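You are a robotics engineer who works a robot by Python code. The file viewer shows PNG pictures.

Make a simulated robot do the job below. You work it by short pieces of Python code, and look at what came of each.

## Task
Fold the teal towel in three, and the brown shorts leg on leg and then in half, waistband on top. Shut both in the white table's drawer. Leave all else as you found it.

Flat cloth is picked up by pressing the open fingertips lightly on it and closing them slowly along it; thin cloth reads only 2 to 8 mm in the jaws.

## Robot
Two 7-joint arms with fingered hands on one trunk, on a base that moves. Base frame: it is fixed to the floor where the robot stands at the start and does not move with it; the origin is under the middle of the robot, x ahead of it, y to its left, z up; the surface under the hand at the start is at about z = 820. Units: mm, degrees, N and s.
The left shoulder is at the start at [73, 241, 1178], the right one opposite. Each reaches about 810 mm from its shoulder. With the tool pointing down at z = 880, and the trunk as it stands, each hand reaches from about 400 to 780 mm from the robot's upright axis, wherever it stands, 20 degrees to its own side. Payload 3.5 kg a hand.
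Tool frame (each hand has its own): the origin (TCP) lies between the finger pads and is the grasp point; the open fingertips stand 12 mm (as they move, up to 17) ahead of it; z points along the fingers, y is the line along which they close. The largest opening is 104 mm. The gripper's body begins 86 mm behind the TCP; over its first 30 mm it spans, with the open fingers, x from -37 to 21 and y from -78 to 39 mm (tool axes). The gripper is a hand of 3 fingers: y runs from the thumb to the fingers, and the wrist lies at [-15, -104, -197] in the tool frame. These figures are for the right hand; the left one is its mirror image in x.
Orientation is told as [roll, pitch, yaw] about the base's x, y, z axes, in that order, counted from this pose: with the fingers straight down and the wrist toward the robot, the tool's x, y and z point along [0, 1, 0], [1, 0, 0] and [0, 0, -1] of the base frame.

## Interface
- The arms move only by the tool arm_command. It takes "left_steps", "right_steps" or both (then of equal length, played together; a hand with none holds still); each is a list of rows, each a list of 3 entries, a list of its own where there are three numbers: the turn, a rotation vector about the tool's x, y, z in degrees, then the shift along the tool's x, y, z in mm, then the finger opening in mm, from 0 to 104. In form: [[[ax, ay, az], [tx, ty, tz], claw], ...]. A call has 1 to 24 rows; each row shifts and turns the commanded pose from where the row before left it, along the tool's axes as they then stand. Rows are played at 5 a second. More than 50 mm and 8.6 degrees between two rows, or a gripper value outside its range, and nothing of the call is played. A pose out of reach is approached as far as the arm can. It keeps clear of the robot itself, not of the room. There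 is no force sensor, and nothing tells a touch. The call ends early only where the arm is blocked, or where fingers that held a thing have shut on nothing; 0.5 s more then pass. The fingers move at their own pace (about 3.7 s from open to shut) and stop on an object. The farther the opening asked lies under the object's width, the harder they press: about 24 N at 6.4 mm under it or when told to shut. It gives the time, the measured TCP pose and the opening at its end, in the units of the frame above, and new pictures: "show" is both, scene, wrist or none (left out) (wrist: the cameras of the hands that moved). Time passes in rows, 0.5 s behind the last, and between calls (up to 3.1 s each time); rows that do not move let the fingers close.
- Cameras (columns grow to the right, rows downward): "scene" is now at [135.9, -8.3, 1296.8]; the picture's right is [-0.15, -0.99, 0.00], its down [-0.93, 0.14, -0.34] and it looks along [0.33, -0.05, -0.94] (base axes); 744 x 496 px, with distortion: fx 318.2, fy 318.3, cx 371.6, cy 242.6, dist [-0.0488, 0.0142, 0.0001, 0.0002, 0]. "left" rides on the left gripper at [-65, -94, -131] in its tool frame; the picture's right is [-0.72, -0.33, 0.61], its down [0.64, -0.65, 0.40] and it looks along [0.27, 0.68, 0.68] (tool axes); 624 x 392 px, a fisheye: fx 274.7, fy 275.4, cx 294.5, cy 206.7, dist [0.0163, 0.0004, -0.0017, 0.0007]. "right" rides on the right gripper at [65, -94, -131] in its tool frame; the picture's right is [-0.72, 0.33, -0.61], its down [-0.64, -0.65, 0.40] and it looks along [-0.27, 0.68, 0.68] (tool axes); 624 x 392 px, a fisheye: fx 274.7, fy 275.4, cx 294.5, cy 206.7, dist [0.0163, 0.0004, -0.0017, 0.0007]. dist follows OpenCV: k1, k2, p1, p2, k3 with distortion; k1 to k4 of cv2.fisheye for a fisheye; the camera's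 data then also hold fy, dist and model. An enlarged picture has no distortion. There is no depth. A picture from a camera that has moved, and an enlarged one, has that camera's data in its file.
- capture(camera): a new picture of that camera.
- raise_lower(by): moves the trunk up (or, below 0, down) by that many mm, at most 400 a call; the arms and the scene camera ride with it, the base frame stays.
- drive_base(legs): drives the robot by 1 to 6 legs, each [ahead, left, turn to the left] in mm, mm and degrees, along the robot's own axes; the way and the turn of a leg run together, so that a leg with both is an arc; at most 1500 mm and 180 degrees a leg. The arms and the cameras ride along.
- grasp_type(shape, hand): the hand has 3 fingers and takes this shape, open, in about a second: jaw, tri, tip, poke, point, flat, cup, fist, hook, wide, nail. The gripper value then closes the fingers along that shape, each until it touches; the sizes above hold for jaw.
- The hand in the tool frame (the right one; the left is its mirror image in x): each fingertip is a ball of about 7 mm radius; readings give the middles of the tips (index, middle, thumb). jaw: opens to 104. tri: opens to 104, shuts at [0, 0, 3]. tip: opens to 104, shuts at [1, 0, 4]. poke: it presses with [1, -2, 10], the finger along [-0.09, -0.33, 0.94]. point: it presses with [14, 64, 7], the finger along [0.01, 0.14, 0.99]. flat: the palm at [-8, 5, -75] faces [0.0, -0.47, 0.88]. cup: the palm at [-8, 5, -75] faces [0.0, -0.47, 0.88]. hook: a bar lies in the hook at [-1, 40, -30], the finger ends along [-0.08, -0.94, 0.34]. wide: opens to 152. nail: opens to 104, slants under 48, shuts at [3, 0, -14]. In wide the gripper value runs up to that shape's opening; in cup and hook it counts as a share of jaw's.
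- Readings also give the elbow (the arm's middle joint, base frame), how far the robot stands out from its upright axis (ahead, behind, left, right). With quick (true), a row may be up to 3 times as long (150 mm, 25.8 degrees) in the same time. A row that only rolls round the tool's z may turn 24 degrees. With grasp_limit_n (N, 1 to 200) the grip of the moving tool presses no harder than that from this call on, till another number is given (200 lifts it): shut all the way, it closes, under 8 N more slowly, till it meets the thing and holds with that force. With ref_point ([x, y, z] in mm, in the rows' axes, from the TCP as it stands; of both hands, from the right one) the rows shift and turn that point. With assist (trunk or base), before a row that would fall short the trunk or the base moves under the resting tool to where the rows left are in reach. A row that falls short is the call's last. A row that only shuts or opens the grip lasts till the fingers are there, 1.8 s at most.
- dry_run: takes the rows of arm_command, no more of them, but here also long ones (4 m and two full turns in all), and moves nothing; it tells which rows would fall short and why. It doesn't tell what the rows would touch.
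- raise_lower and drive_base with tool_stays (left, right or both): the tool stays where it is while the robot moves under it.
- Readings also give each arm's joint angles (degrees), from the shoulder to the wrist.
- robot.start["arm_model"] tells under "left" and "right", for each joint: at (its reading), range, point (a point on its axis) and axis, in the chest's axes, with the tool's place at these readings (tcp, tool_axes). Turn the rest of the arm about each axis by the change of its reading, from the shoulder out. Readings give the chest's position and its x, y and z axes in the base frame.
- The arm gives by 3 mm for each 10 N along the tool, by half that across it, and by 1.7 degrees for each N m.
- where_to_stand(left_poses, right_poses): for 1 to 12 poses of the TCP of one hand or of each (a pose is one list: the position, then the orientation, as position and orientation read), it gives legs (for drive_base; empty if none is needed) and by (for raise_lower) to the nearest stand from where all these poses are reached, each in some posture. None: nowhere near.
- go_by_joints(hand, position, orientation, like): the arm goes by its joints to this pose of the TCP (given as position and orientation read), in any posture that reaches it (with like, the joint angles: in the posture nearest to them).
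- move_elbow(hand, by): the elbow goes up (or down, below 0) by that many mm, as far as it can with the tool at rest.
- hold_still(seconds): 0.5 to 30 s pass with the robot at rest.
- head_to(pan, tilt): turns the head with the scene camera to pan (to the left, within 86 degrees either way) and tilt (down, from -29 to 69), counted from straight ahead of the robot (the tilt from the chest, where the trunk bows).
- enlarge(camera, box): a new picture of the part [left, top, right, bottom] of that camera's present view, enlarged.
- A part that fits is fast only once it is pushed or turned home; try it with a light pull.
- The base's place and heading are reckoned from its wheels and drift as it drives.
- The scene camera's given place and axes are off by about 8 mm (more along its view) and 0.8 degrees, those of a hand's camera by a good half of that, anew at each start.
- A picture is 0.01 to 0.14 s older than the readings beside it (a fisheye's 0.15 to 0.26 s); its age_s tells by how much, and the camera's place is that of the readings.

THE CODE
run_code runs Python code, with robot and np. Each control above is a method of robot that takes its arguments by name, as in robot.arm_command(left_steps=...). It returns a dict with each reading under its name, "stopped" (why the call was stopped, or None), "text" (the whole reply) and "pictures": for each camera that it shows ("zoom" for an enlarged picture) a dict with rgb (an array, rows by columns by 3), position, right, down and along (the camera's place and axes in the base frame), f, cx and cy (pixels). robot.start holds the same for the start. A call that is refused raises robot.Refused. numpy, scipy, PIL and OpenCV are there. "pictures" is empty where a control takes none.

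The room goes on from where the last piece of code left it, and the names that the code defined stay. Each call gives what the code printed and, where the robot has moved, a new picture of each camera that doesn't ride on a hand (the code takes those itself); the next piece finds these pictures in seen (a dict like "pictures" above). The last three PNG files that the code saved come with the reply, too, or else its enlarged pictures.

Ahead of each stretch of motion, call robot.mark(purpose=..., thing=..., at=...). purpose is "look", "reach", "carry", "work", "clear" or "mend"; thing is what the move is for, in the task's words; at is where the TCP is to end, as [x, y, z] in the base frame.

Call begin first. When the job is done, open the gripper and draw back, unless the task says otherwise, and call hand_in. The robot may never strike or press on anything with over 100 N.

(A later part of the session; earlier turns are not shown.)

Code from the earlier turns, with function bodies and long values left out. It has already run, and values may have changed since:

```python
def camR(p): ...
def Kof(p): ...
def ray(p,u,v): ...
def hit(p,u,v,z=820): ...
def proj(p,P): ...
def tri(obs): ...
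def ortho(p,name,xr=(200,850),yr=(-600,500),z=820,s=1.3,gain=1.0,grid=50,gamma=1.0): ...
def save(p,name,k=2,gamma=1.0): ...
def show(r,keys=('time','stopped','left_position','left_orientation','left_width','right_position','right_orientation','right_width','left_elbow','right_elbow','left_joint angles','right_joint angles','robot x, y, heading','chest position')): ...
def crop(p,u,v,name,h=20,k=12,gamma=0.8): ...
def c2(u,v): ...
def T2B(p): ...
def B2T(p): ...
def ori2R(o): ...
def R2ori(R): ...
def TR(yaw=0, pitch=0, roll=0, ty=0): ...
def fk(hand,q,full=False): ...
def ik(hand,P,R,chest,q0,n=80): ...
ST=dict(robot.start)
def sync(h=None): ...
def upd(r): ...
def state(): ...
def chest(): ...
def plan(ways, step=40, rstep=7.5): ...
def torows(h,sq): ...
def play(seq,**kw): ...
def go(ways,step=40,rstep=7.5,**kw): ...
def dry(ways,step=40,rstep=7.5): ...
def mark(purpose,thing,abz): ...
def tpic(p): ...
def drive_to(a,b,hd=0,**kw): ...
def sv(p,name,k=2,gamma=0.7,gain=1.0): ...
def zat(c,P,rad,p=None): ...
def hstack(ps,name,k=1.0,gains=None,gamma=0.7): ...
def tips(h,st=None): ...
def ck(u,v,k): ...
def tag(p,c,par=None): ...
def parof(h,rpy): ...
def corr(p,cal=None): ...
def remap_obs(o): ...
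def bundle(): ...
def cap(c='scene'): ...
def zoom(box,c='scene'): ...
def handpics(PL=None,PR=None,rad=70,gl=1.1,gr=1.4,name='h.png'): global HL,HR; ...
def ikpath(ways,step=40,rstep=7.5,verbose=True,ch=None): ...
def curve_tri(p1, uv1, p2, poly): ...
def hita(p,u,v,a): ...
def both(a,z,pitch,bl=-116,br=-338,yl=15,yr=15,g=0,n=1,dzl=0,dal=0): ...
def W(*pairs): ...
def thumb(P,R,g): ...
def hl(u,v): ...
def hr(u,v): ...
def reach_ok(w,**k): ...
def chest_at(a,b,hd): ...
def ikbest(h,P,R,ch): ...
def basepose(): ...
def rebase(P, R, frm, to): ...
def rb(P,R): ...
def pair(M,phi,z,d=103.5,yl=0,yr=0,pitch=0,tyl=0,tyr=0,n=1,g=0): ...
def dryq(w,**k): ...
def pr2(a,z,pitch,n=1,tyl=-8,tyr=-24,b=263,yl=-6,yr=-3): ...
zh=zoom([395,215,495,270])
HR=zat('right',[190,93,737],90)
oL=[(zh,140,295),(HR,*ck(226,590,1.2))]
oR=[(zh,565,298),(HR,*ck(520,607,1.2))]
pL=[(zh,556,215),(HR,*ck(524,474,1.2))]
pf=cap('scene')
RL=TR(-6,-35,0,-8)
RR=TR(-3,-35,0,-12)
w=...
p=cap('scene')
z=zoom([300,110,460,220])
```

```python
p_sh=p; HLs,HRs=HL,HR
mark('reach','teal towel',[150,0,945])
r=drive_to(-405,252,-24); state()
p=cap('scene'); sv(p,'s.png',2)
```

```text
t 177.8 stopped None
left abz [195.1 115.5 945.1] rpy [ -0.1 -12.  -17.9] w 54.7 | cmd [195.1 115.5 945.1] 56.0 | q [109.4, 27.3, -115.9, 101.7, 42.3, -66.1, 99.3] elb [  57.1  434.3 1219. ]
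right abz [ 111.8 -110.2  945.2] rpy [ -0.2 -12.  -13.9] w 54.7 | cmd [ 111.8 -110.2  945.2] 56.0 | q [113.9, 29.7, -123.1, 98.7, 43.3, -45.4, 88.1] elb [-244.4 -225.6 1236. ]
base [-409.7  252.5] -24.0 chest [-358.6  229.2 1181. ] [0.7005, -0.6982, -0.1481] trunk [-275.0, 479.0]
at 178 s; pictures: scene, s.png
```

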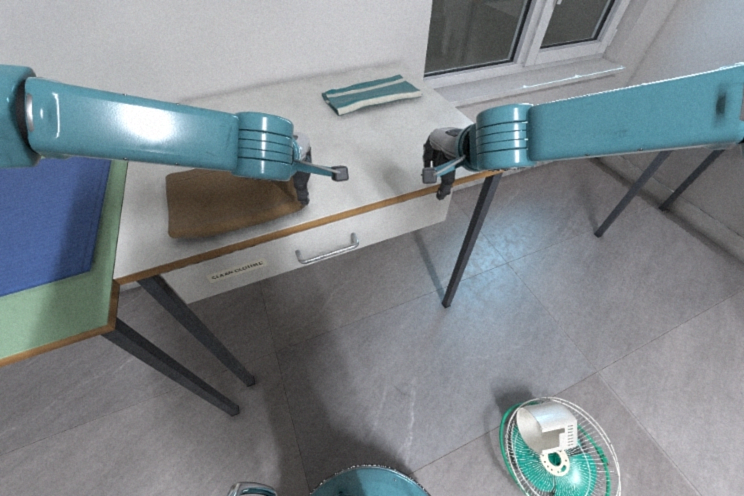

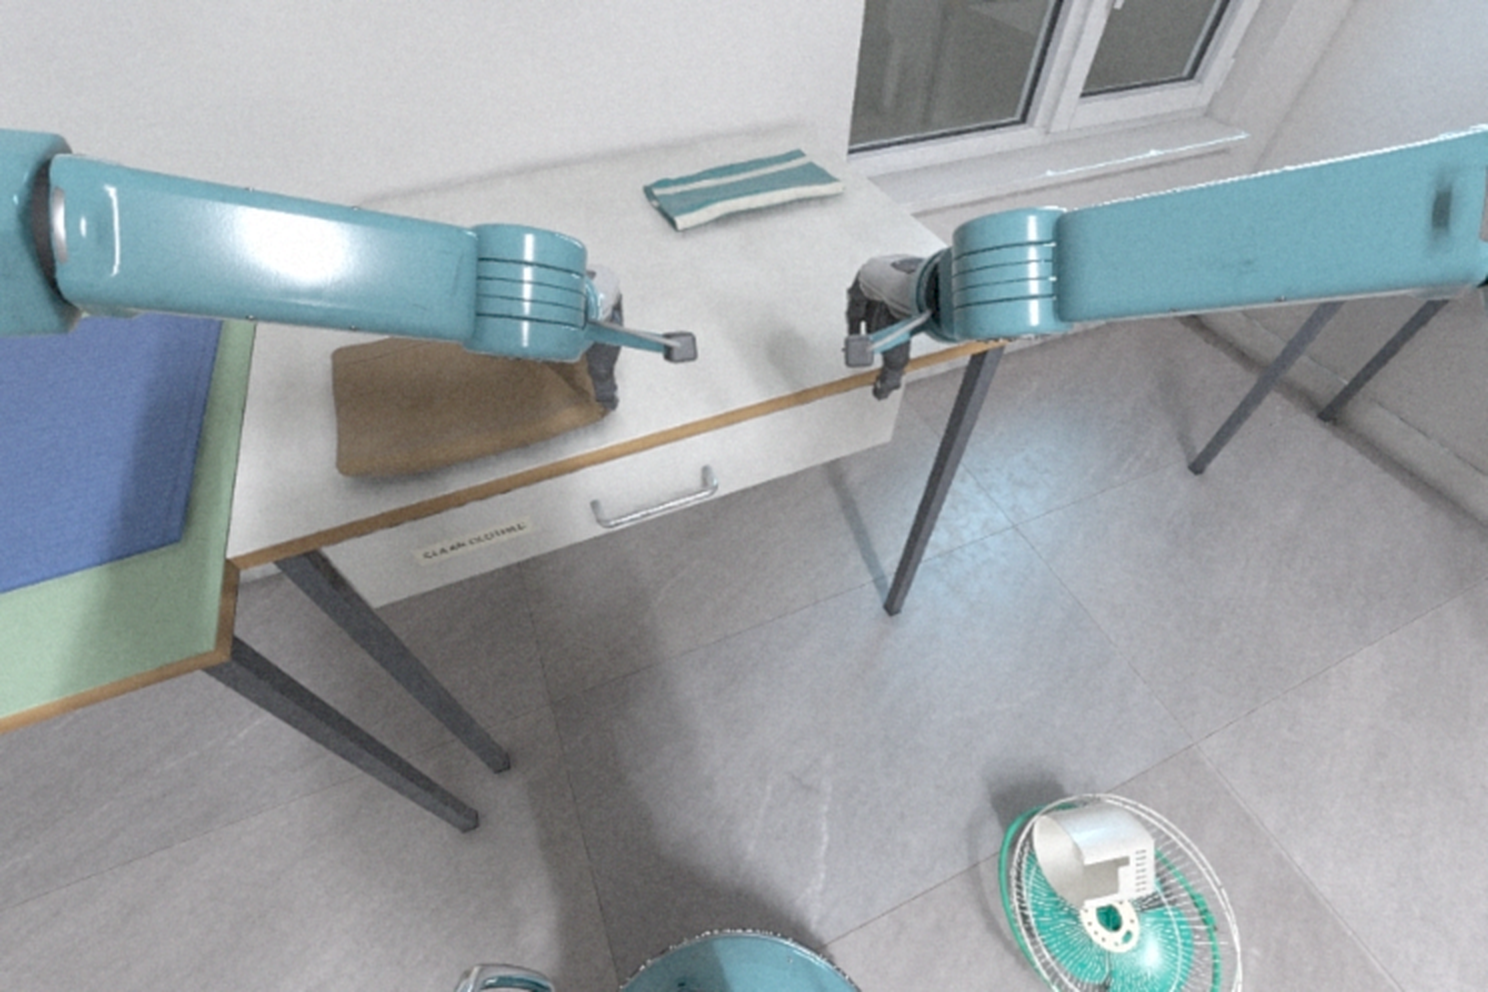

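```python
p_fan=p
zf=zoom([470,370,660,496]); sv(zf,'z.png',1.6,gamma=0.9)
for nm,uv in [('left',(1000,860)),('top',(1095,795)),('right',(1243,960)),('hub',(1110,920)),('botleft',(1040,990))]:
    print(nm,[np.round(hit(p,*c2(*uv),zz)[:2]) for zz in (0,100,200,300,400)])
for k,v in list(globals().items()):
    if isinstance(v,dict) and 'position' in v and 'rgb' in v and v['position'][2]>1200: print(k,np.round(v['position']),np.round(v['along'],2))
```

```text
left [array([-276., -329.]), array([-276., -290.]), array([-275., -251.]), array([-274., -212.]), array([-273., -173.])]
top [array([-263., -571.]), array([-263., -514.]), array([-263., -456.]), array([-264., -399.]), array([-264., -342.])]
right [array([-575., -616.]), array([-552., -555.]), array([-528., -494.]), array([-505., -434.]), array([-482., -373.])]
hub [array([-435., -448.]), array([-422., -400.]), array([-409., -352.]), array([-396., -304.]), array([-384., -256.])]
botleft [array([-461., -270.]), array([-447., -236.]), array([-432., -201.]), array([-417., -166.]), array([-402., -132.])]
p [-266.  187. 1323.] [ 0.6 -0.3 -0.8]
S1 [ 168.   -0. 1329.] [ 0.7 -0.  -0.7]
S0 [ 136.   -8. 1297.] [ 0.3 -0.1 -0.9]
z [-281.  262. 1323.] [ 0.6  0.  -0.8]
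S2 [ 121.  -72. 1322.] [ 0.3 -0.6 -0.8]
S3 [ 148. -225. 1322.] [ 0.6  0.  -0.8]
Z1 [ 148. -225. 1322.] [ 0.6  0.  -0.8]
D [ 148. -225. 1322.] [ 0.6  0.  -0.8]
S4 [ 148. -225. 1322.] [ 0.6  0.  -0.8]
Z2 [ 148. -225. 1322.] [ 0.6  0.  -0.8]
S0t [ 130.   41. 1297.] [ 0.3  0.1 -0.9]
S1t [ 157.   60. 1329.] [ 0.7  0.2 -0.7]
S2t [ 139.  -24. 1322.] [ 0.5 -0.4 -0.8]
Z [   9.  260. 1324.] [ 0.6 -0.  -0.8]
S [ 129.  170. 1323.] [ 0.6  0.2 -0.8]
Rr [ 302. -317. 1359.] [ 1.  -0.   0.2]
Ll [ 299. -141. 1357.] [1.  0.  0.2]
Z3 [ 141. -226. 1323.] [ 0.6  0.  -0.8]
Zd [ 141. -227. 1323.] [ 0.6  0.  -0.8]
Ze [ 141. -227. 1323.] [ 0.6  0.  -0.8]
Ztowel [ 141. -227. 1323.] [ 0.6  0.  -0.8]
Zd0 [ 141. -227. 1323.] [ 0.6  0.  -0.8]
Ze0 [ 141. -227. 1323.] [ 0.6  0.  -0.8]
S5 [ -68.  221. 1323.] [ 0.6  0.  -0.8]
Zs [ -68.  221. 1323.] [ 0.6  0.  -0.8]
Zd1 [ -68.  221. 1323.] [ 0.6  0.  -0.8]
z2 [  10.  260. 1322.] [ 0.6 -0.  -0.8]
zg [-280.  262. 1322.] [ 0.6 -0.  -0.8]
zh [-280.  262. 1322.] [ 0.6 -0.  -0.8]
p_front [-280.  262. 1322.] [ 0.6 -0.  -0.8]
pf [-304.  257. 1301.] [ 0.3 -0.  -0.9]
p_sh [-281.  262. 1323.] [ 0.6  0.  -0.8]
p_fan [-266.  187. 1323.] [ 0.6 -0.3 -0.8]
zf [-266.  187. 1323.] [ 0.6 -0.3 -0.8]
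at 178 s; pictures: z.png
```

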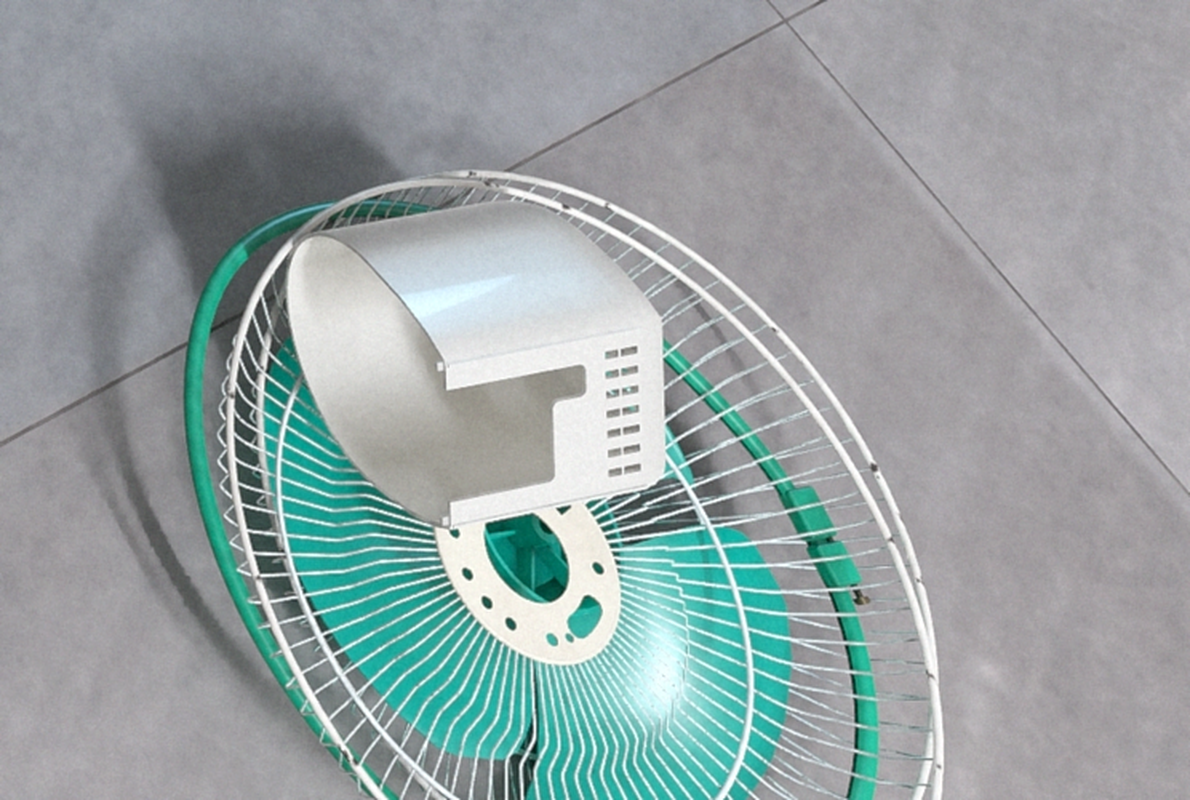

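```python
def test_at(base,h,poses):
    # dry-run poses (table frame) as if the base stood at `base`
    cur=basepose(); out=[]
    w={h:[(*rebase(P,R,base,cur),30,1) for P,R in poses]}
    seq=plan(w,step=1e5,rstep=1e5)
    r=robot.dry_run(**{h+'_steps':torows(h,seq[h])}); return r['text'].split('\n')[0][:260]
print(basepose())
for base in [(-70,-20,-15),(-60,-20,-12)]:
    print(base)
    for h,b0 in (('left',-112),('right',-348)):
        ps=[]
        for f in np.linspace(0,1,6):
            R=TR(-5,-30+20*f); ps.append((thumb([630-335*f,b0+150*f,829.5],R,30),R))
        print(' ',h,test_at(base,h,ps))
        print('   ',[(np.round(ikbest(h,P,R,chest_at(*base))[0]),round(ikbest(h,P,R,chest_at(*base))[1],1)) for P,R in (ps[0],ps[-1])])
```

```text
(np.float64(-409.7170620332148), np.float64(252.54442991060176), np.float64(-24.0))
(-70, -20, -15)
  left every row is in reach
    [(array([  84.,    9., -111.,   61.,    9.,  -58.,  109.]), np.float64(0.1)), (array([  83.,   35., -123.,  142.,   11., -106.,  126.]), np.float64(2.5))]
  right every row is in reach
    [(array([  79.,   12., -100.,   38.,    1.,  -16.,   95.]), np.float64(0.3)), (array([  88.,   30., -118.,  130.,   13.,  -83.,  108.]), np.float64(0.3))]
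(-60, -20, -12)
  left every row is in reach
    [(array([  83.,    5., -111.,   59.,    9.,  -57.,  108.]), np.float64(0.1)), (array([  83.,   31., -122.,  142.,   11., -106.,  124.]), np.float64(0.3))]
  right every row is in reach
    [(array([  80.,   22., -101.,   52.,   -2.,  -24.,   99.]), np.float64(0.0)), (array([  87.,   33., -120.,  134.,   11.,  -86.,  111.]), np.float64(0.0))]
at 178 s; pictures: scene
```

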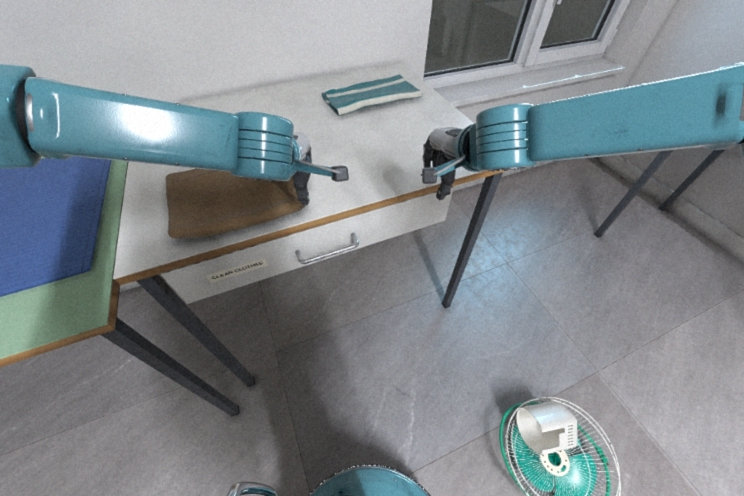

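```python
mark('reach','teal towel',[520,-120,945])
r=drive_to(-76,-16,-10); state()
p=cap('scene'); sv(p,'s.png',2)
handpics([640,-110,830],[640,-340,830],rad=100,gl=1.0,gr=1.1)
```

```text
t 180.5 stopped None
left abz [532.4   0.8 945.4] rpy [ -0.1 -12.   -3.6] w 54.7 | cmd [532.4   0.8 945.4] 56.0 | q [109.4, 27.4, -115.8, 101.7, 42.3, -66.1, 99.3] elb [ 320.3  276.1 1219. ]
right abz [ 507.3 -238.3  945.7] rpy [ -0.2 -12.    0.4] w 54.7 | cmd [ 507.3 -238.3  945.7] 56.0 | q [114.0, 29.7, -123.1, 98.6, 43.3, -45.4, 88.1] elb [ 190.2 -436.9 1236. ]
base [-83.7 -16.5] -9.600000000000001 chest [ -32.3  -24.8 1181. ] [0.8505, -0.5047, -0.1477] trunk [-275.0, 479.0]
at 181 s; pictures: scene, s.png, h.png
```

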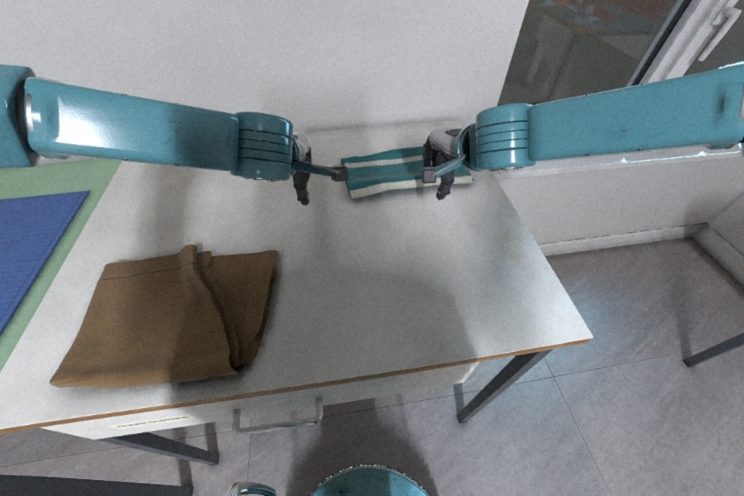

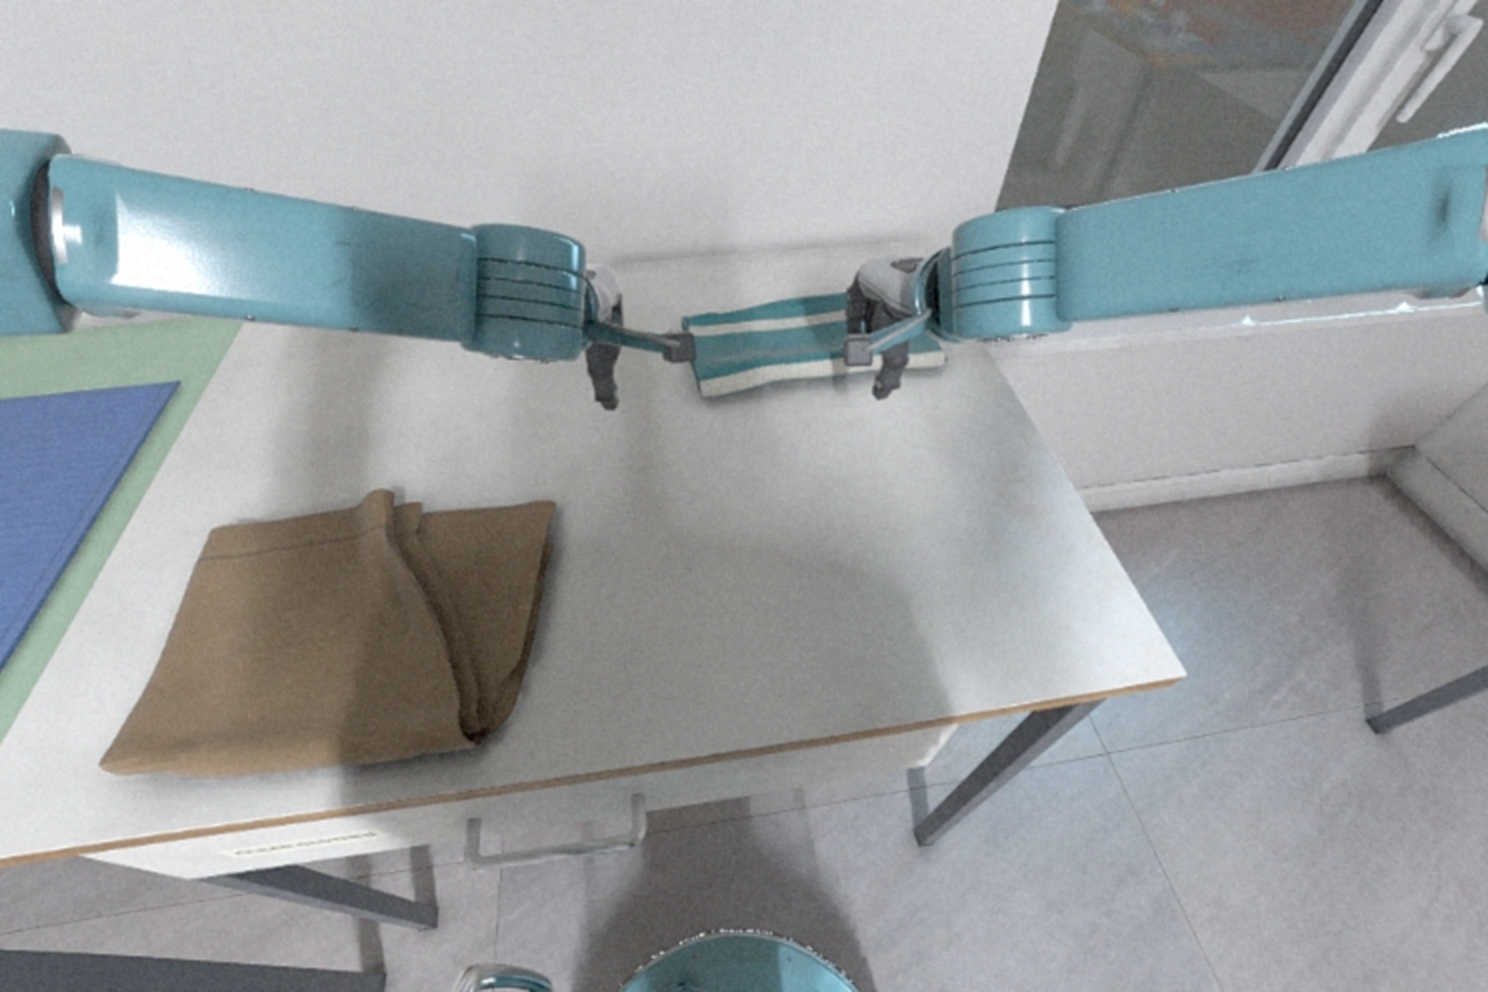

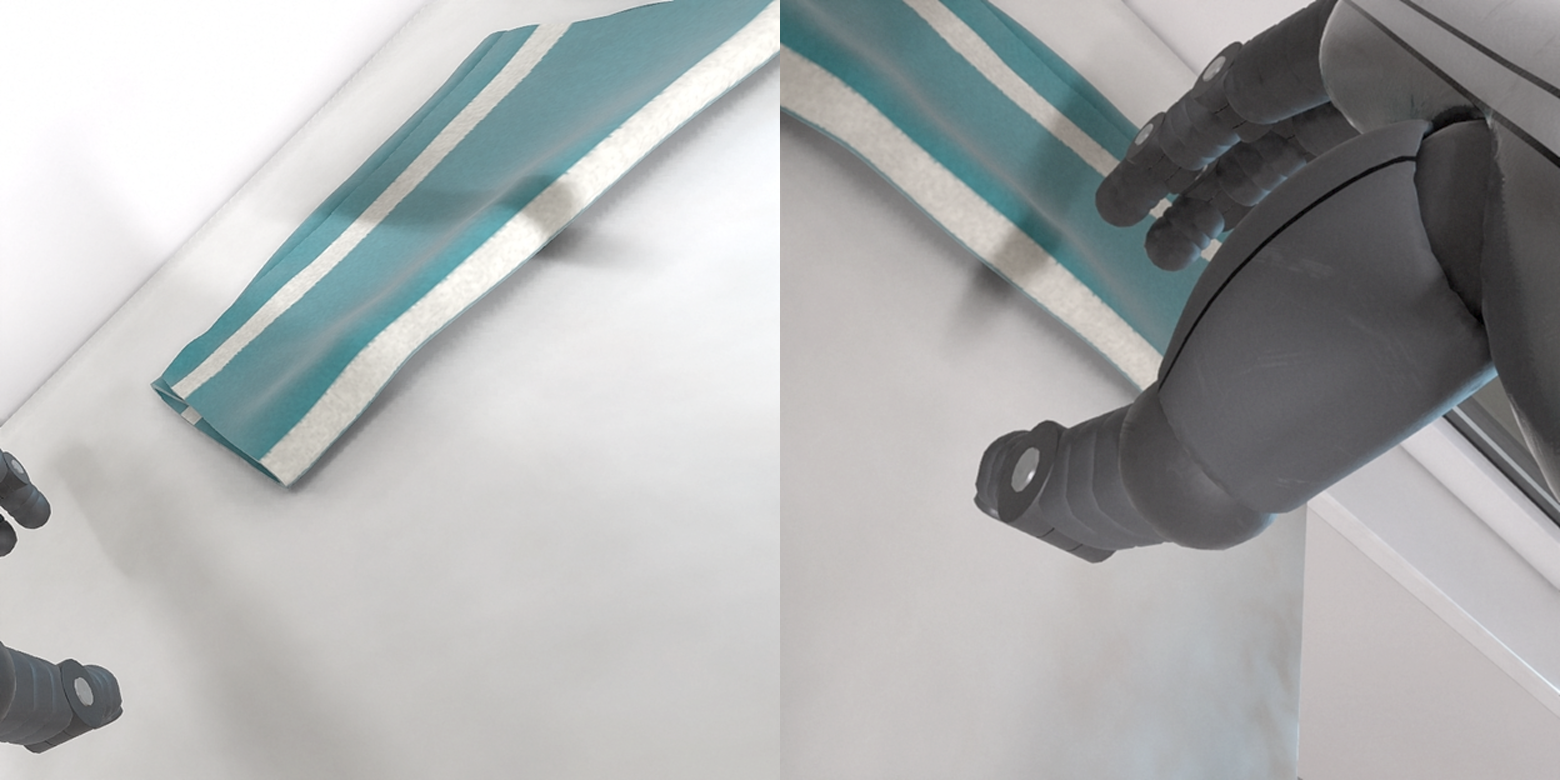

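```python
p_t=p
zt=zoom([325,130,490,215]); sv(zt,'z.png',1.8,gamma=0.8)
ortho(p,'o.png',xr=(200,820),yr=(-470,440),z=826,s=1.5,gain=1.1,gamma=0.7)
zs=zoom([35,230,295,400]); sv(zs,'z2.png',1.6,gamma=0.6,gain=1.2)
print('table corner',hit(p,*c2(1186,675),821),'edge',hit(p,*c2(600,768),821))
```

```text
table corner [ 212.5 -445.8  821. ] edge [222.   39.2 821. ]
at 181 s; pictures: z.png, o.png, z2.png
```

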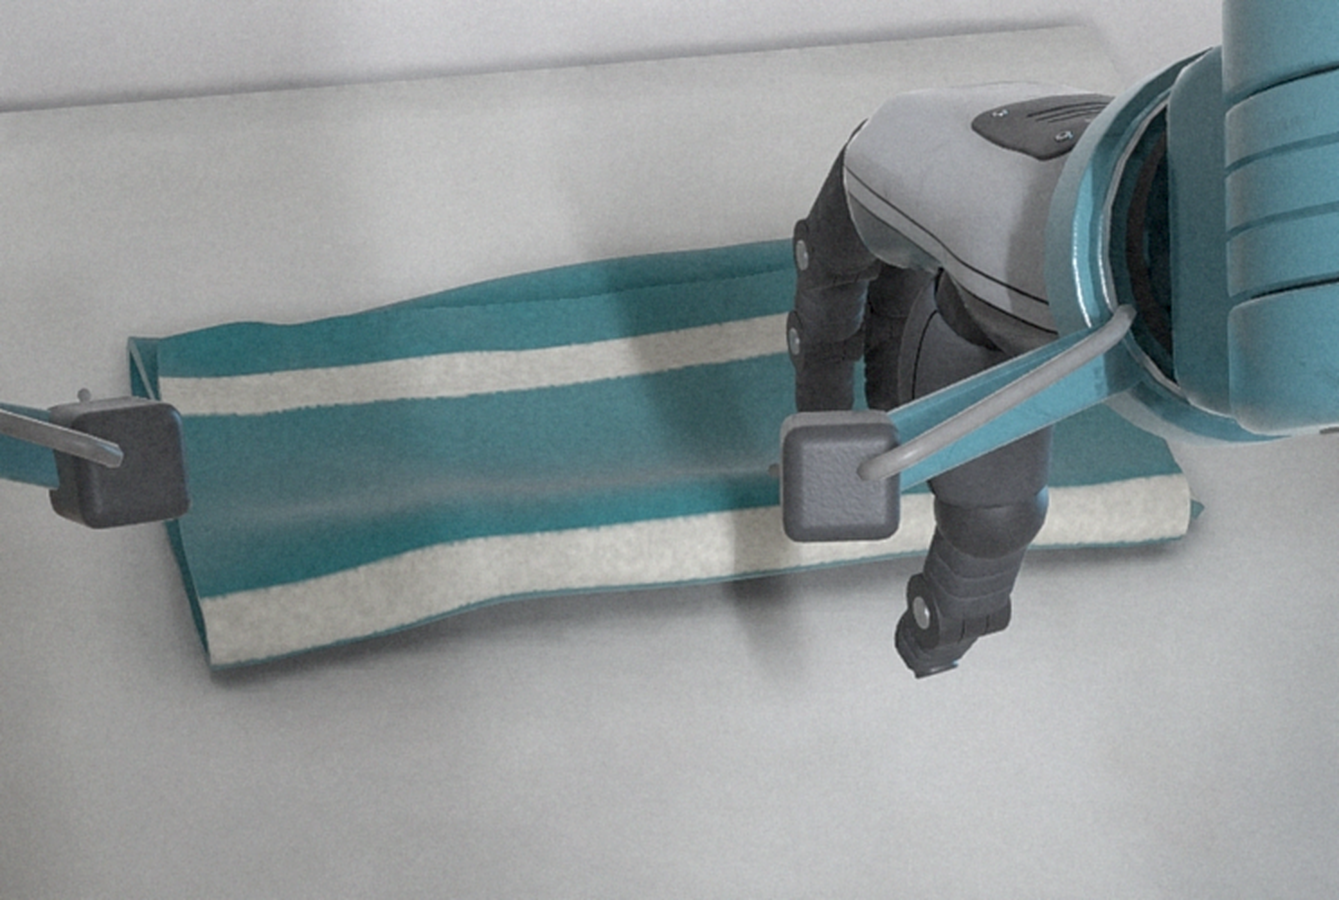

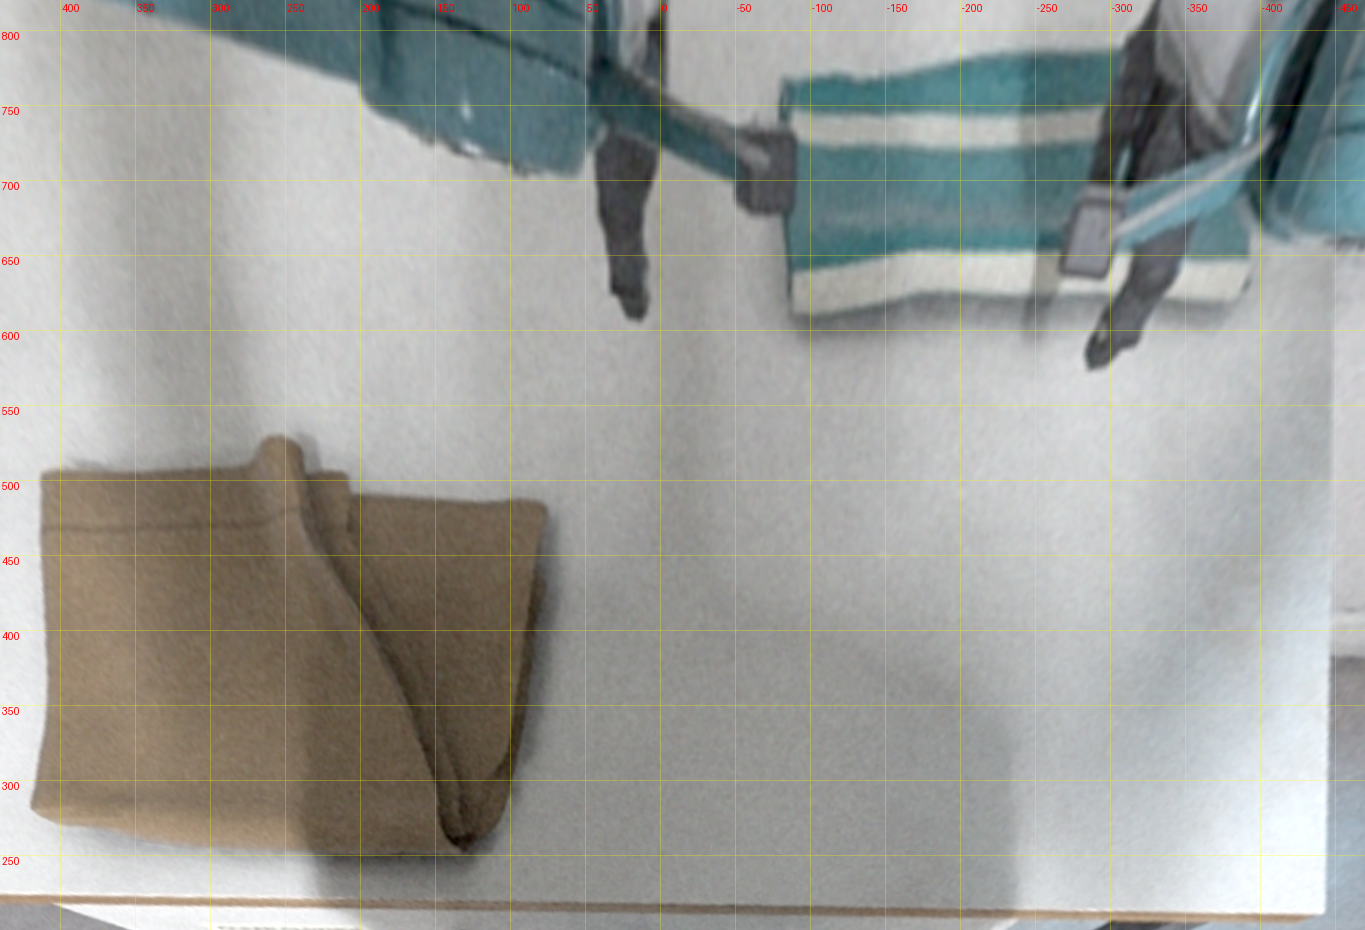

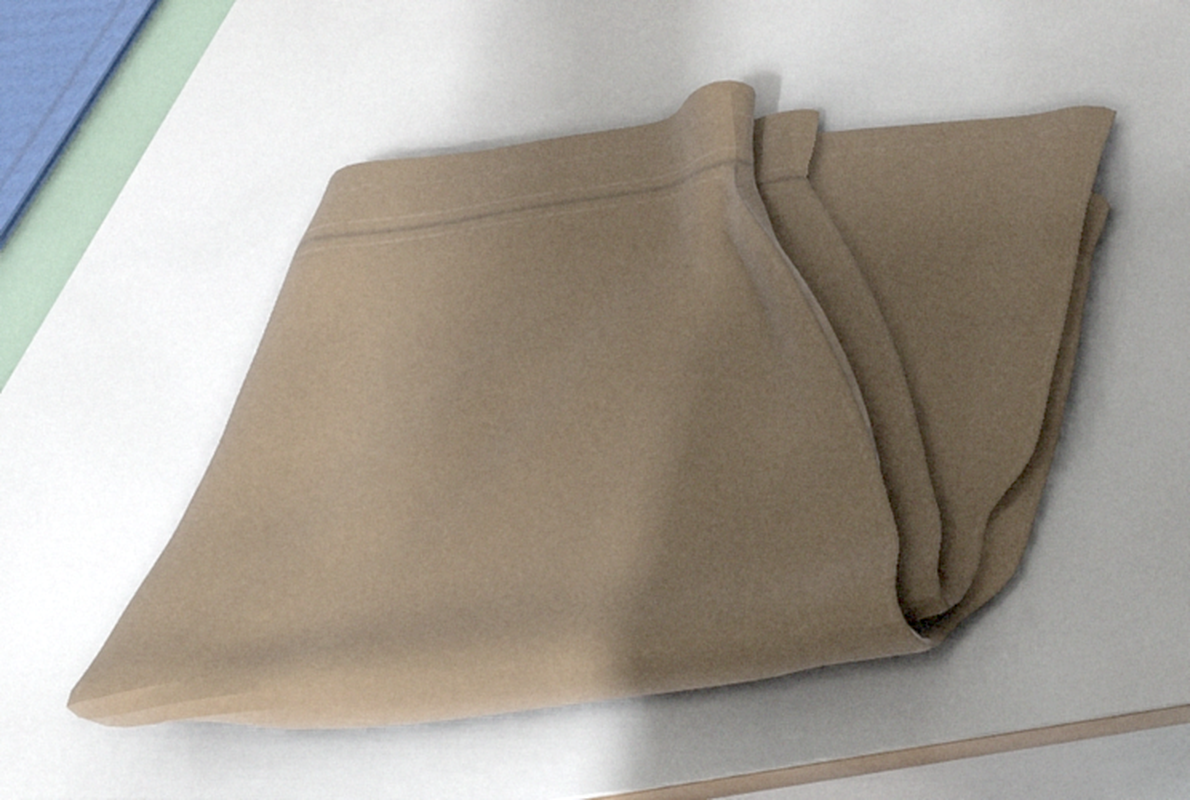

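```python
def tw(f,z,n=1,g=30):
    R=TR(-5,-30+20*f); o=np.array([-345*f,138*f,z])
    return (thumb(np.array([642,-122,0])+o,R,g),R,g,n),(thumb(np.array([650,-352,0])+o,R,g),R,g,n)
a0=tw(0,880); a0=tuple((P+[-12,0,0],R,g,n) for P,R,g,n in a0)
w1=W(a0,tw(0,845,2),tw(0,830,3))
wall=W(a0,tw(0,845,2),tw(0,830,3),tw(0.5,830),tw(1,830))
if reach_ok(wall):
    mark('reach','teal towel',[665,-237,840])
    r=go(w1); state(); print(tips('left'),tips('right'))
handpics(rad=80,gl=1.0,gr=1.1)
```

```text
20 rows: every row is in reach
left fingertips at the last pose, as now bent (base frame): [[332.0, -122.0, 838.0], [339.0, -107.0, 838.0], [271.0, -86.0, 827.0]]
right fingertips at the last pose, as now bent (base frame): [[262.0, -329.0, 838.0], [254.0, -344.0, 838.0], [196.0, -303.0, 827.0]]
t 183.0 stopped None
left abz [ 659.7 -124.9  847.8] rpy [  0.2 -30.1  -5.3] w 30.6 | cmd [ 660.2 -123.6  843.4] 30.0 | q [78.5, -11.3, -106.0, 24.6, 11.4, -39.2, 98.1] elb [ 280.4   78.7 1072. ]
right abz [ 668.1 -354.3  846.6] rpy [  0.4 -29.9  -5.3] w 28.9 | cmd [ 668.2 -353.6  843.4] 30.0 | q [80.0, 9.5, -107.9, 21.4, 2.8, -6.8, 103.4] elb [ 223.  -335.4 1074. ]
base [-83.4 -16.8] -9.600000000000001 chest [ -33.4  -24.8 1181.6] [0.8508, -0.5048, -0.146] trunk [-275.0, 479.0]
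[[ 679.9 -132.3  854.8]
 [ 680.8 -116.4  855.5]
 [ 643.9 -123.2  835.9]] [[ 689.6 -350.2  854.7]
 [ 688.3 -367.2  854.4]
 [ 652.9 -352.9  834.1]]
at 183 s; pictures: scene, h.png
```

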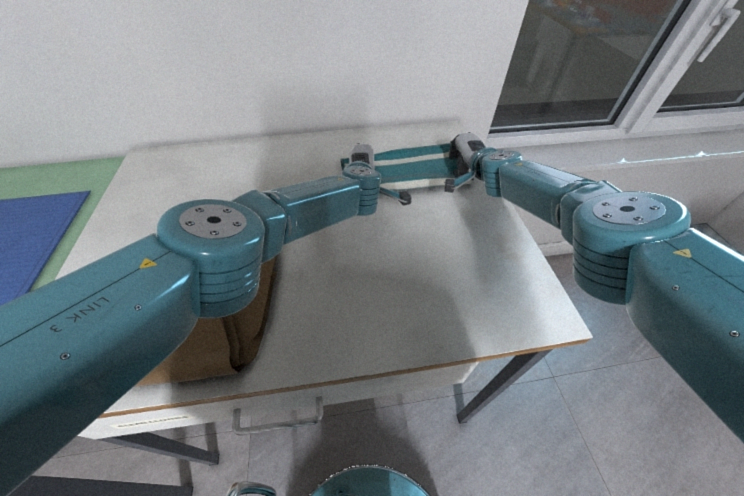

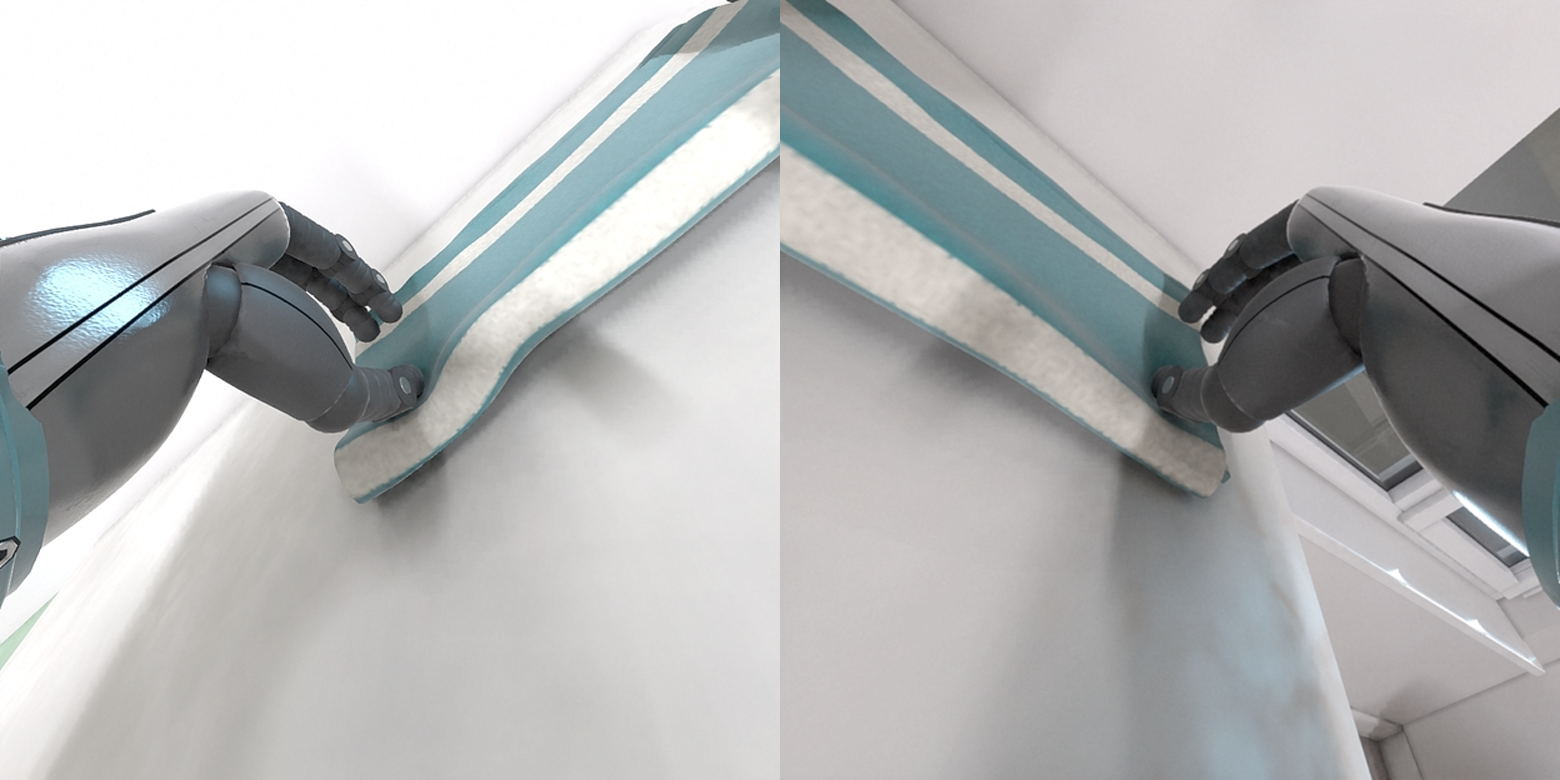

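```python
w=W(tw(0.02,831.3,1),tw(0.07,831.3,1),tw(0.93,830.5,15),tw(0.98,830.5,1),tw(1,830.5,1))
if reach_ok(w):
    mark('carry','teal towel',[322,-99,835])
    r=go(w); state(); print(tips('left'),tips('right'))
p=cap('scene'); sv(p,'s.png',2)
handpics(rad=100,gl=1.0,gr=1.1)
```

```text
19 rows: every row is in reach
left fingertips at the last pose, as now bent (base frame): [[321.0, -116.0, 837.0], [328.0, -101.0, 837.0], [287.0, -93.0, 832.0]]
right fingertips at the last pose, as now bent (base frame): [[251.0, -322.0, 837.0], [244.0, -338.0, 837.0], [212.0, -310.0, 830.0]]
t 187.3 stopped None
left abz [321.4  12.5 842.1] rpy [ -0.3 -10.3  -4.8] w 30.9 | cmd [318.6  14.1 836.9] 30.0 | q [72.2, 31.2, -104.6, 133.9, 9.5, -103.1, 107.8] elb [ 288.3  298.1 1051. ]
right abz [ 328.8 -215.5  839. ] rpy [  0.1 -10.4  -5. ] w 24.1 | cmd [ 326.6 -215.9  836.9] 30.0 | q [85.8, 40.3, -114.8, 130.3, 11.7, -79.7, 104.6] elb [ 152.8 -479.1 1112. ]
base [-83.3 -16.8] -9.600000000000001 chest [ -31.9  -25.3 1181.1] [0.8506, -0.5046, -0.1476] trunk [-275.0, 479.0]
[[342.    5.7 842. ]
 [343.8  21.  842.4]
 [300.6  13.5 836.8]] [[ 344.7 -211.6  838.9]
 [ 345.8 -228.1  839.2]
 [ 317.5 -214.3  837.4]]
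at 188 s; pictures: scene, s.png, h.png
```

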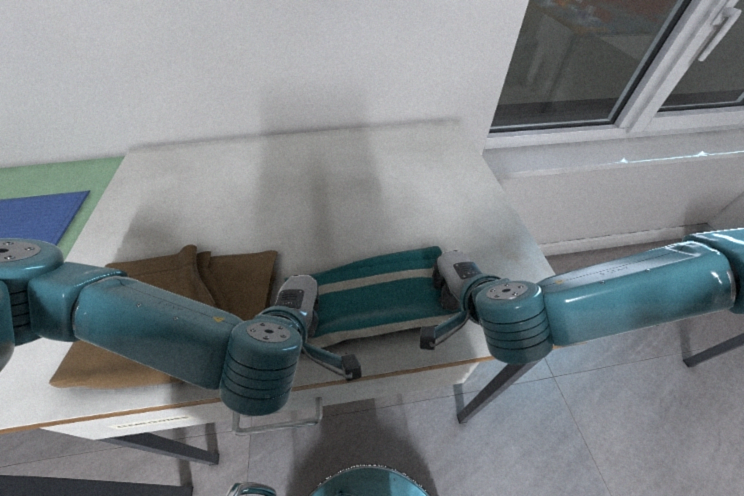

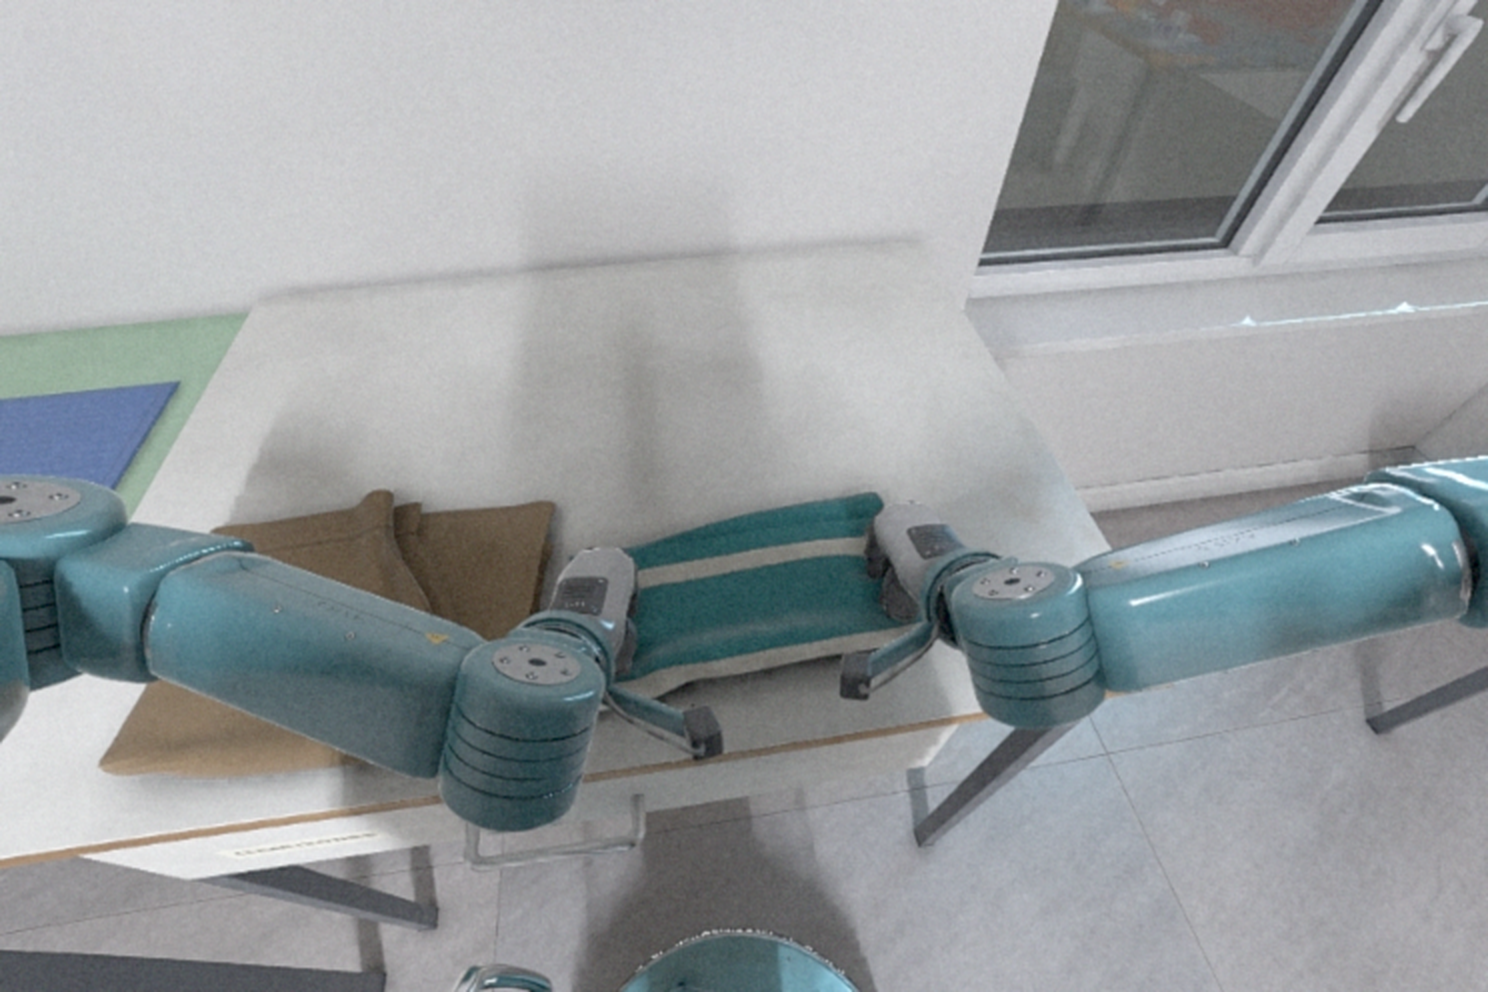

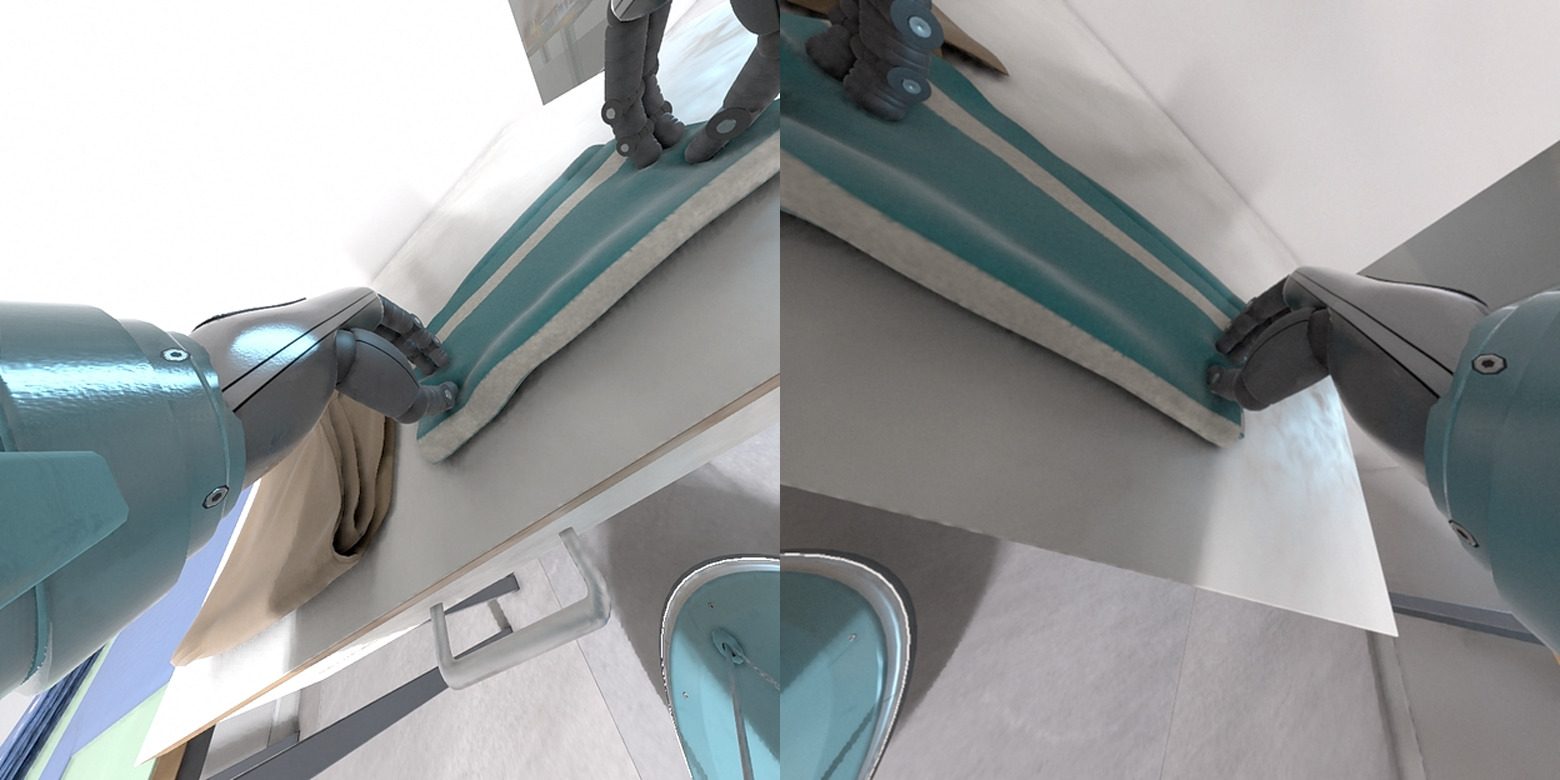

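```python
w={'left':[([322,14,856],None,30,1),([365,20,905],TR(-8,-10),44,2)],'right':[([329,-215,856],None,30,1),([365,-222,905],TR(-8,-14),32,2)]}
if reach_ok(w):
    mark('clear','teal towel',[365,-100,905])
    r=go(w); state()
p=cap('scene')
handpics([330,10,830],[330,-220,830],rad=110,gl=1.0,gr=1.1)
```

```text
3 rows: every row is in reach
left fingertips at the last pose, as now bent (base frame): [[361.0, -125.0, 905.0], [371.0, -112.0, 905.0], [336.0, -106.0, 902.0]]
right fingertips at the last pose, as now bent (base frame): [[279.0, -340.0, 905.0], [272.0, -356.0, 905.0], [251.0, -331.0, 901.0]]
t 189.6 stopped None
left abz [365.3  20.2 904.7] rpy [ 0.  -9.9 -8. ] w 42.5 | cmd [365.  20. 905.] 44.0 | q [81.3, 37.5, -96.2, 135.6, 22.4, -96.7, 98.7] elb [ 295.9  325.7 1100. ]
right abz [ 365.2 -221.2  904.8] rpy [ -0.  -13.8  -7.9] w 28.9 | cmd [ 365. -222.  905.] 32.0 | q [94.0, 40.2, -109.7, 131.0, 20.8, -82.4, 102.5] elb [ 161.4 -479.  1150. ]
base [-83.3 -16.8] -9.600000000000001 chest [ -31.5  -25.4 1181.7] [0.8506, -0.5047, -0.1477] trunk [-275.0, 479.0]
at 190 s; pictures: scene, h.png
```

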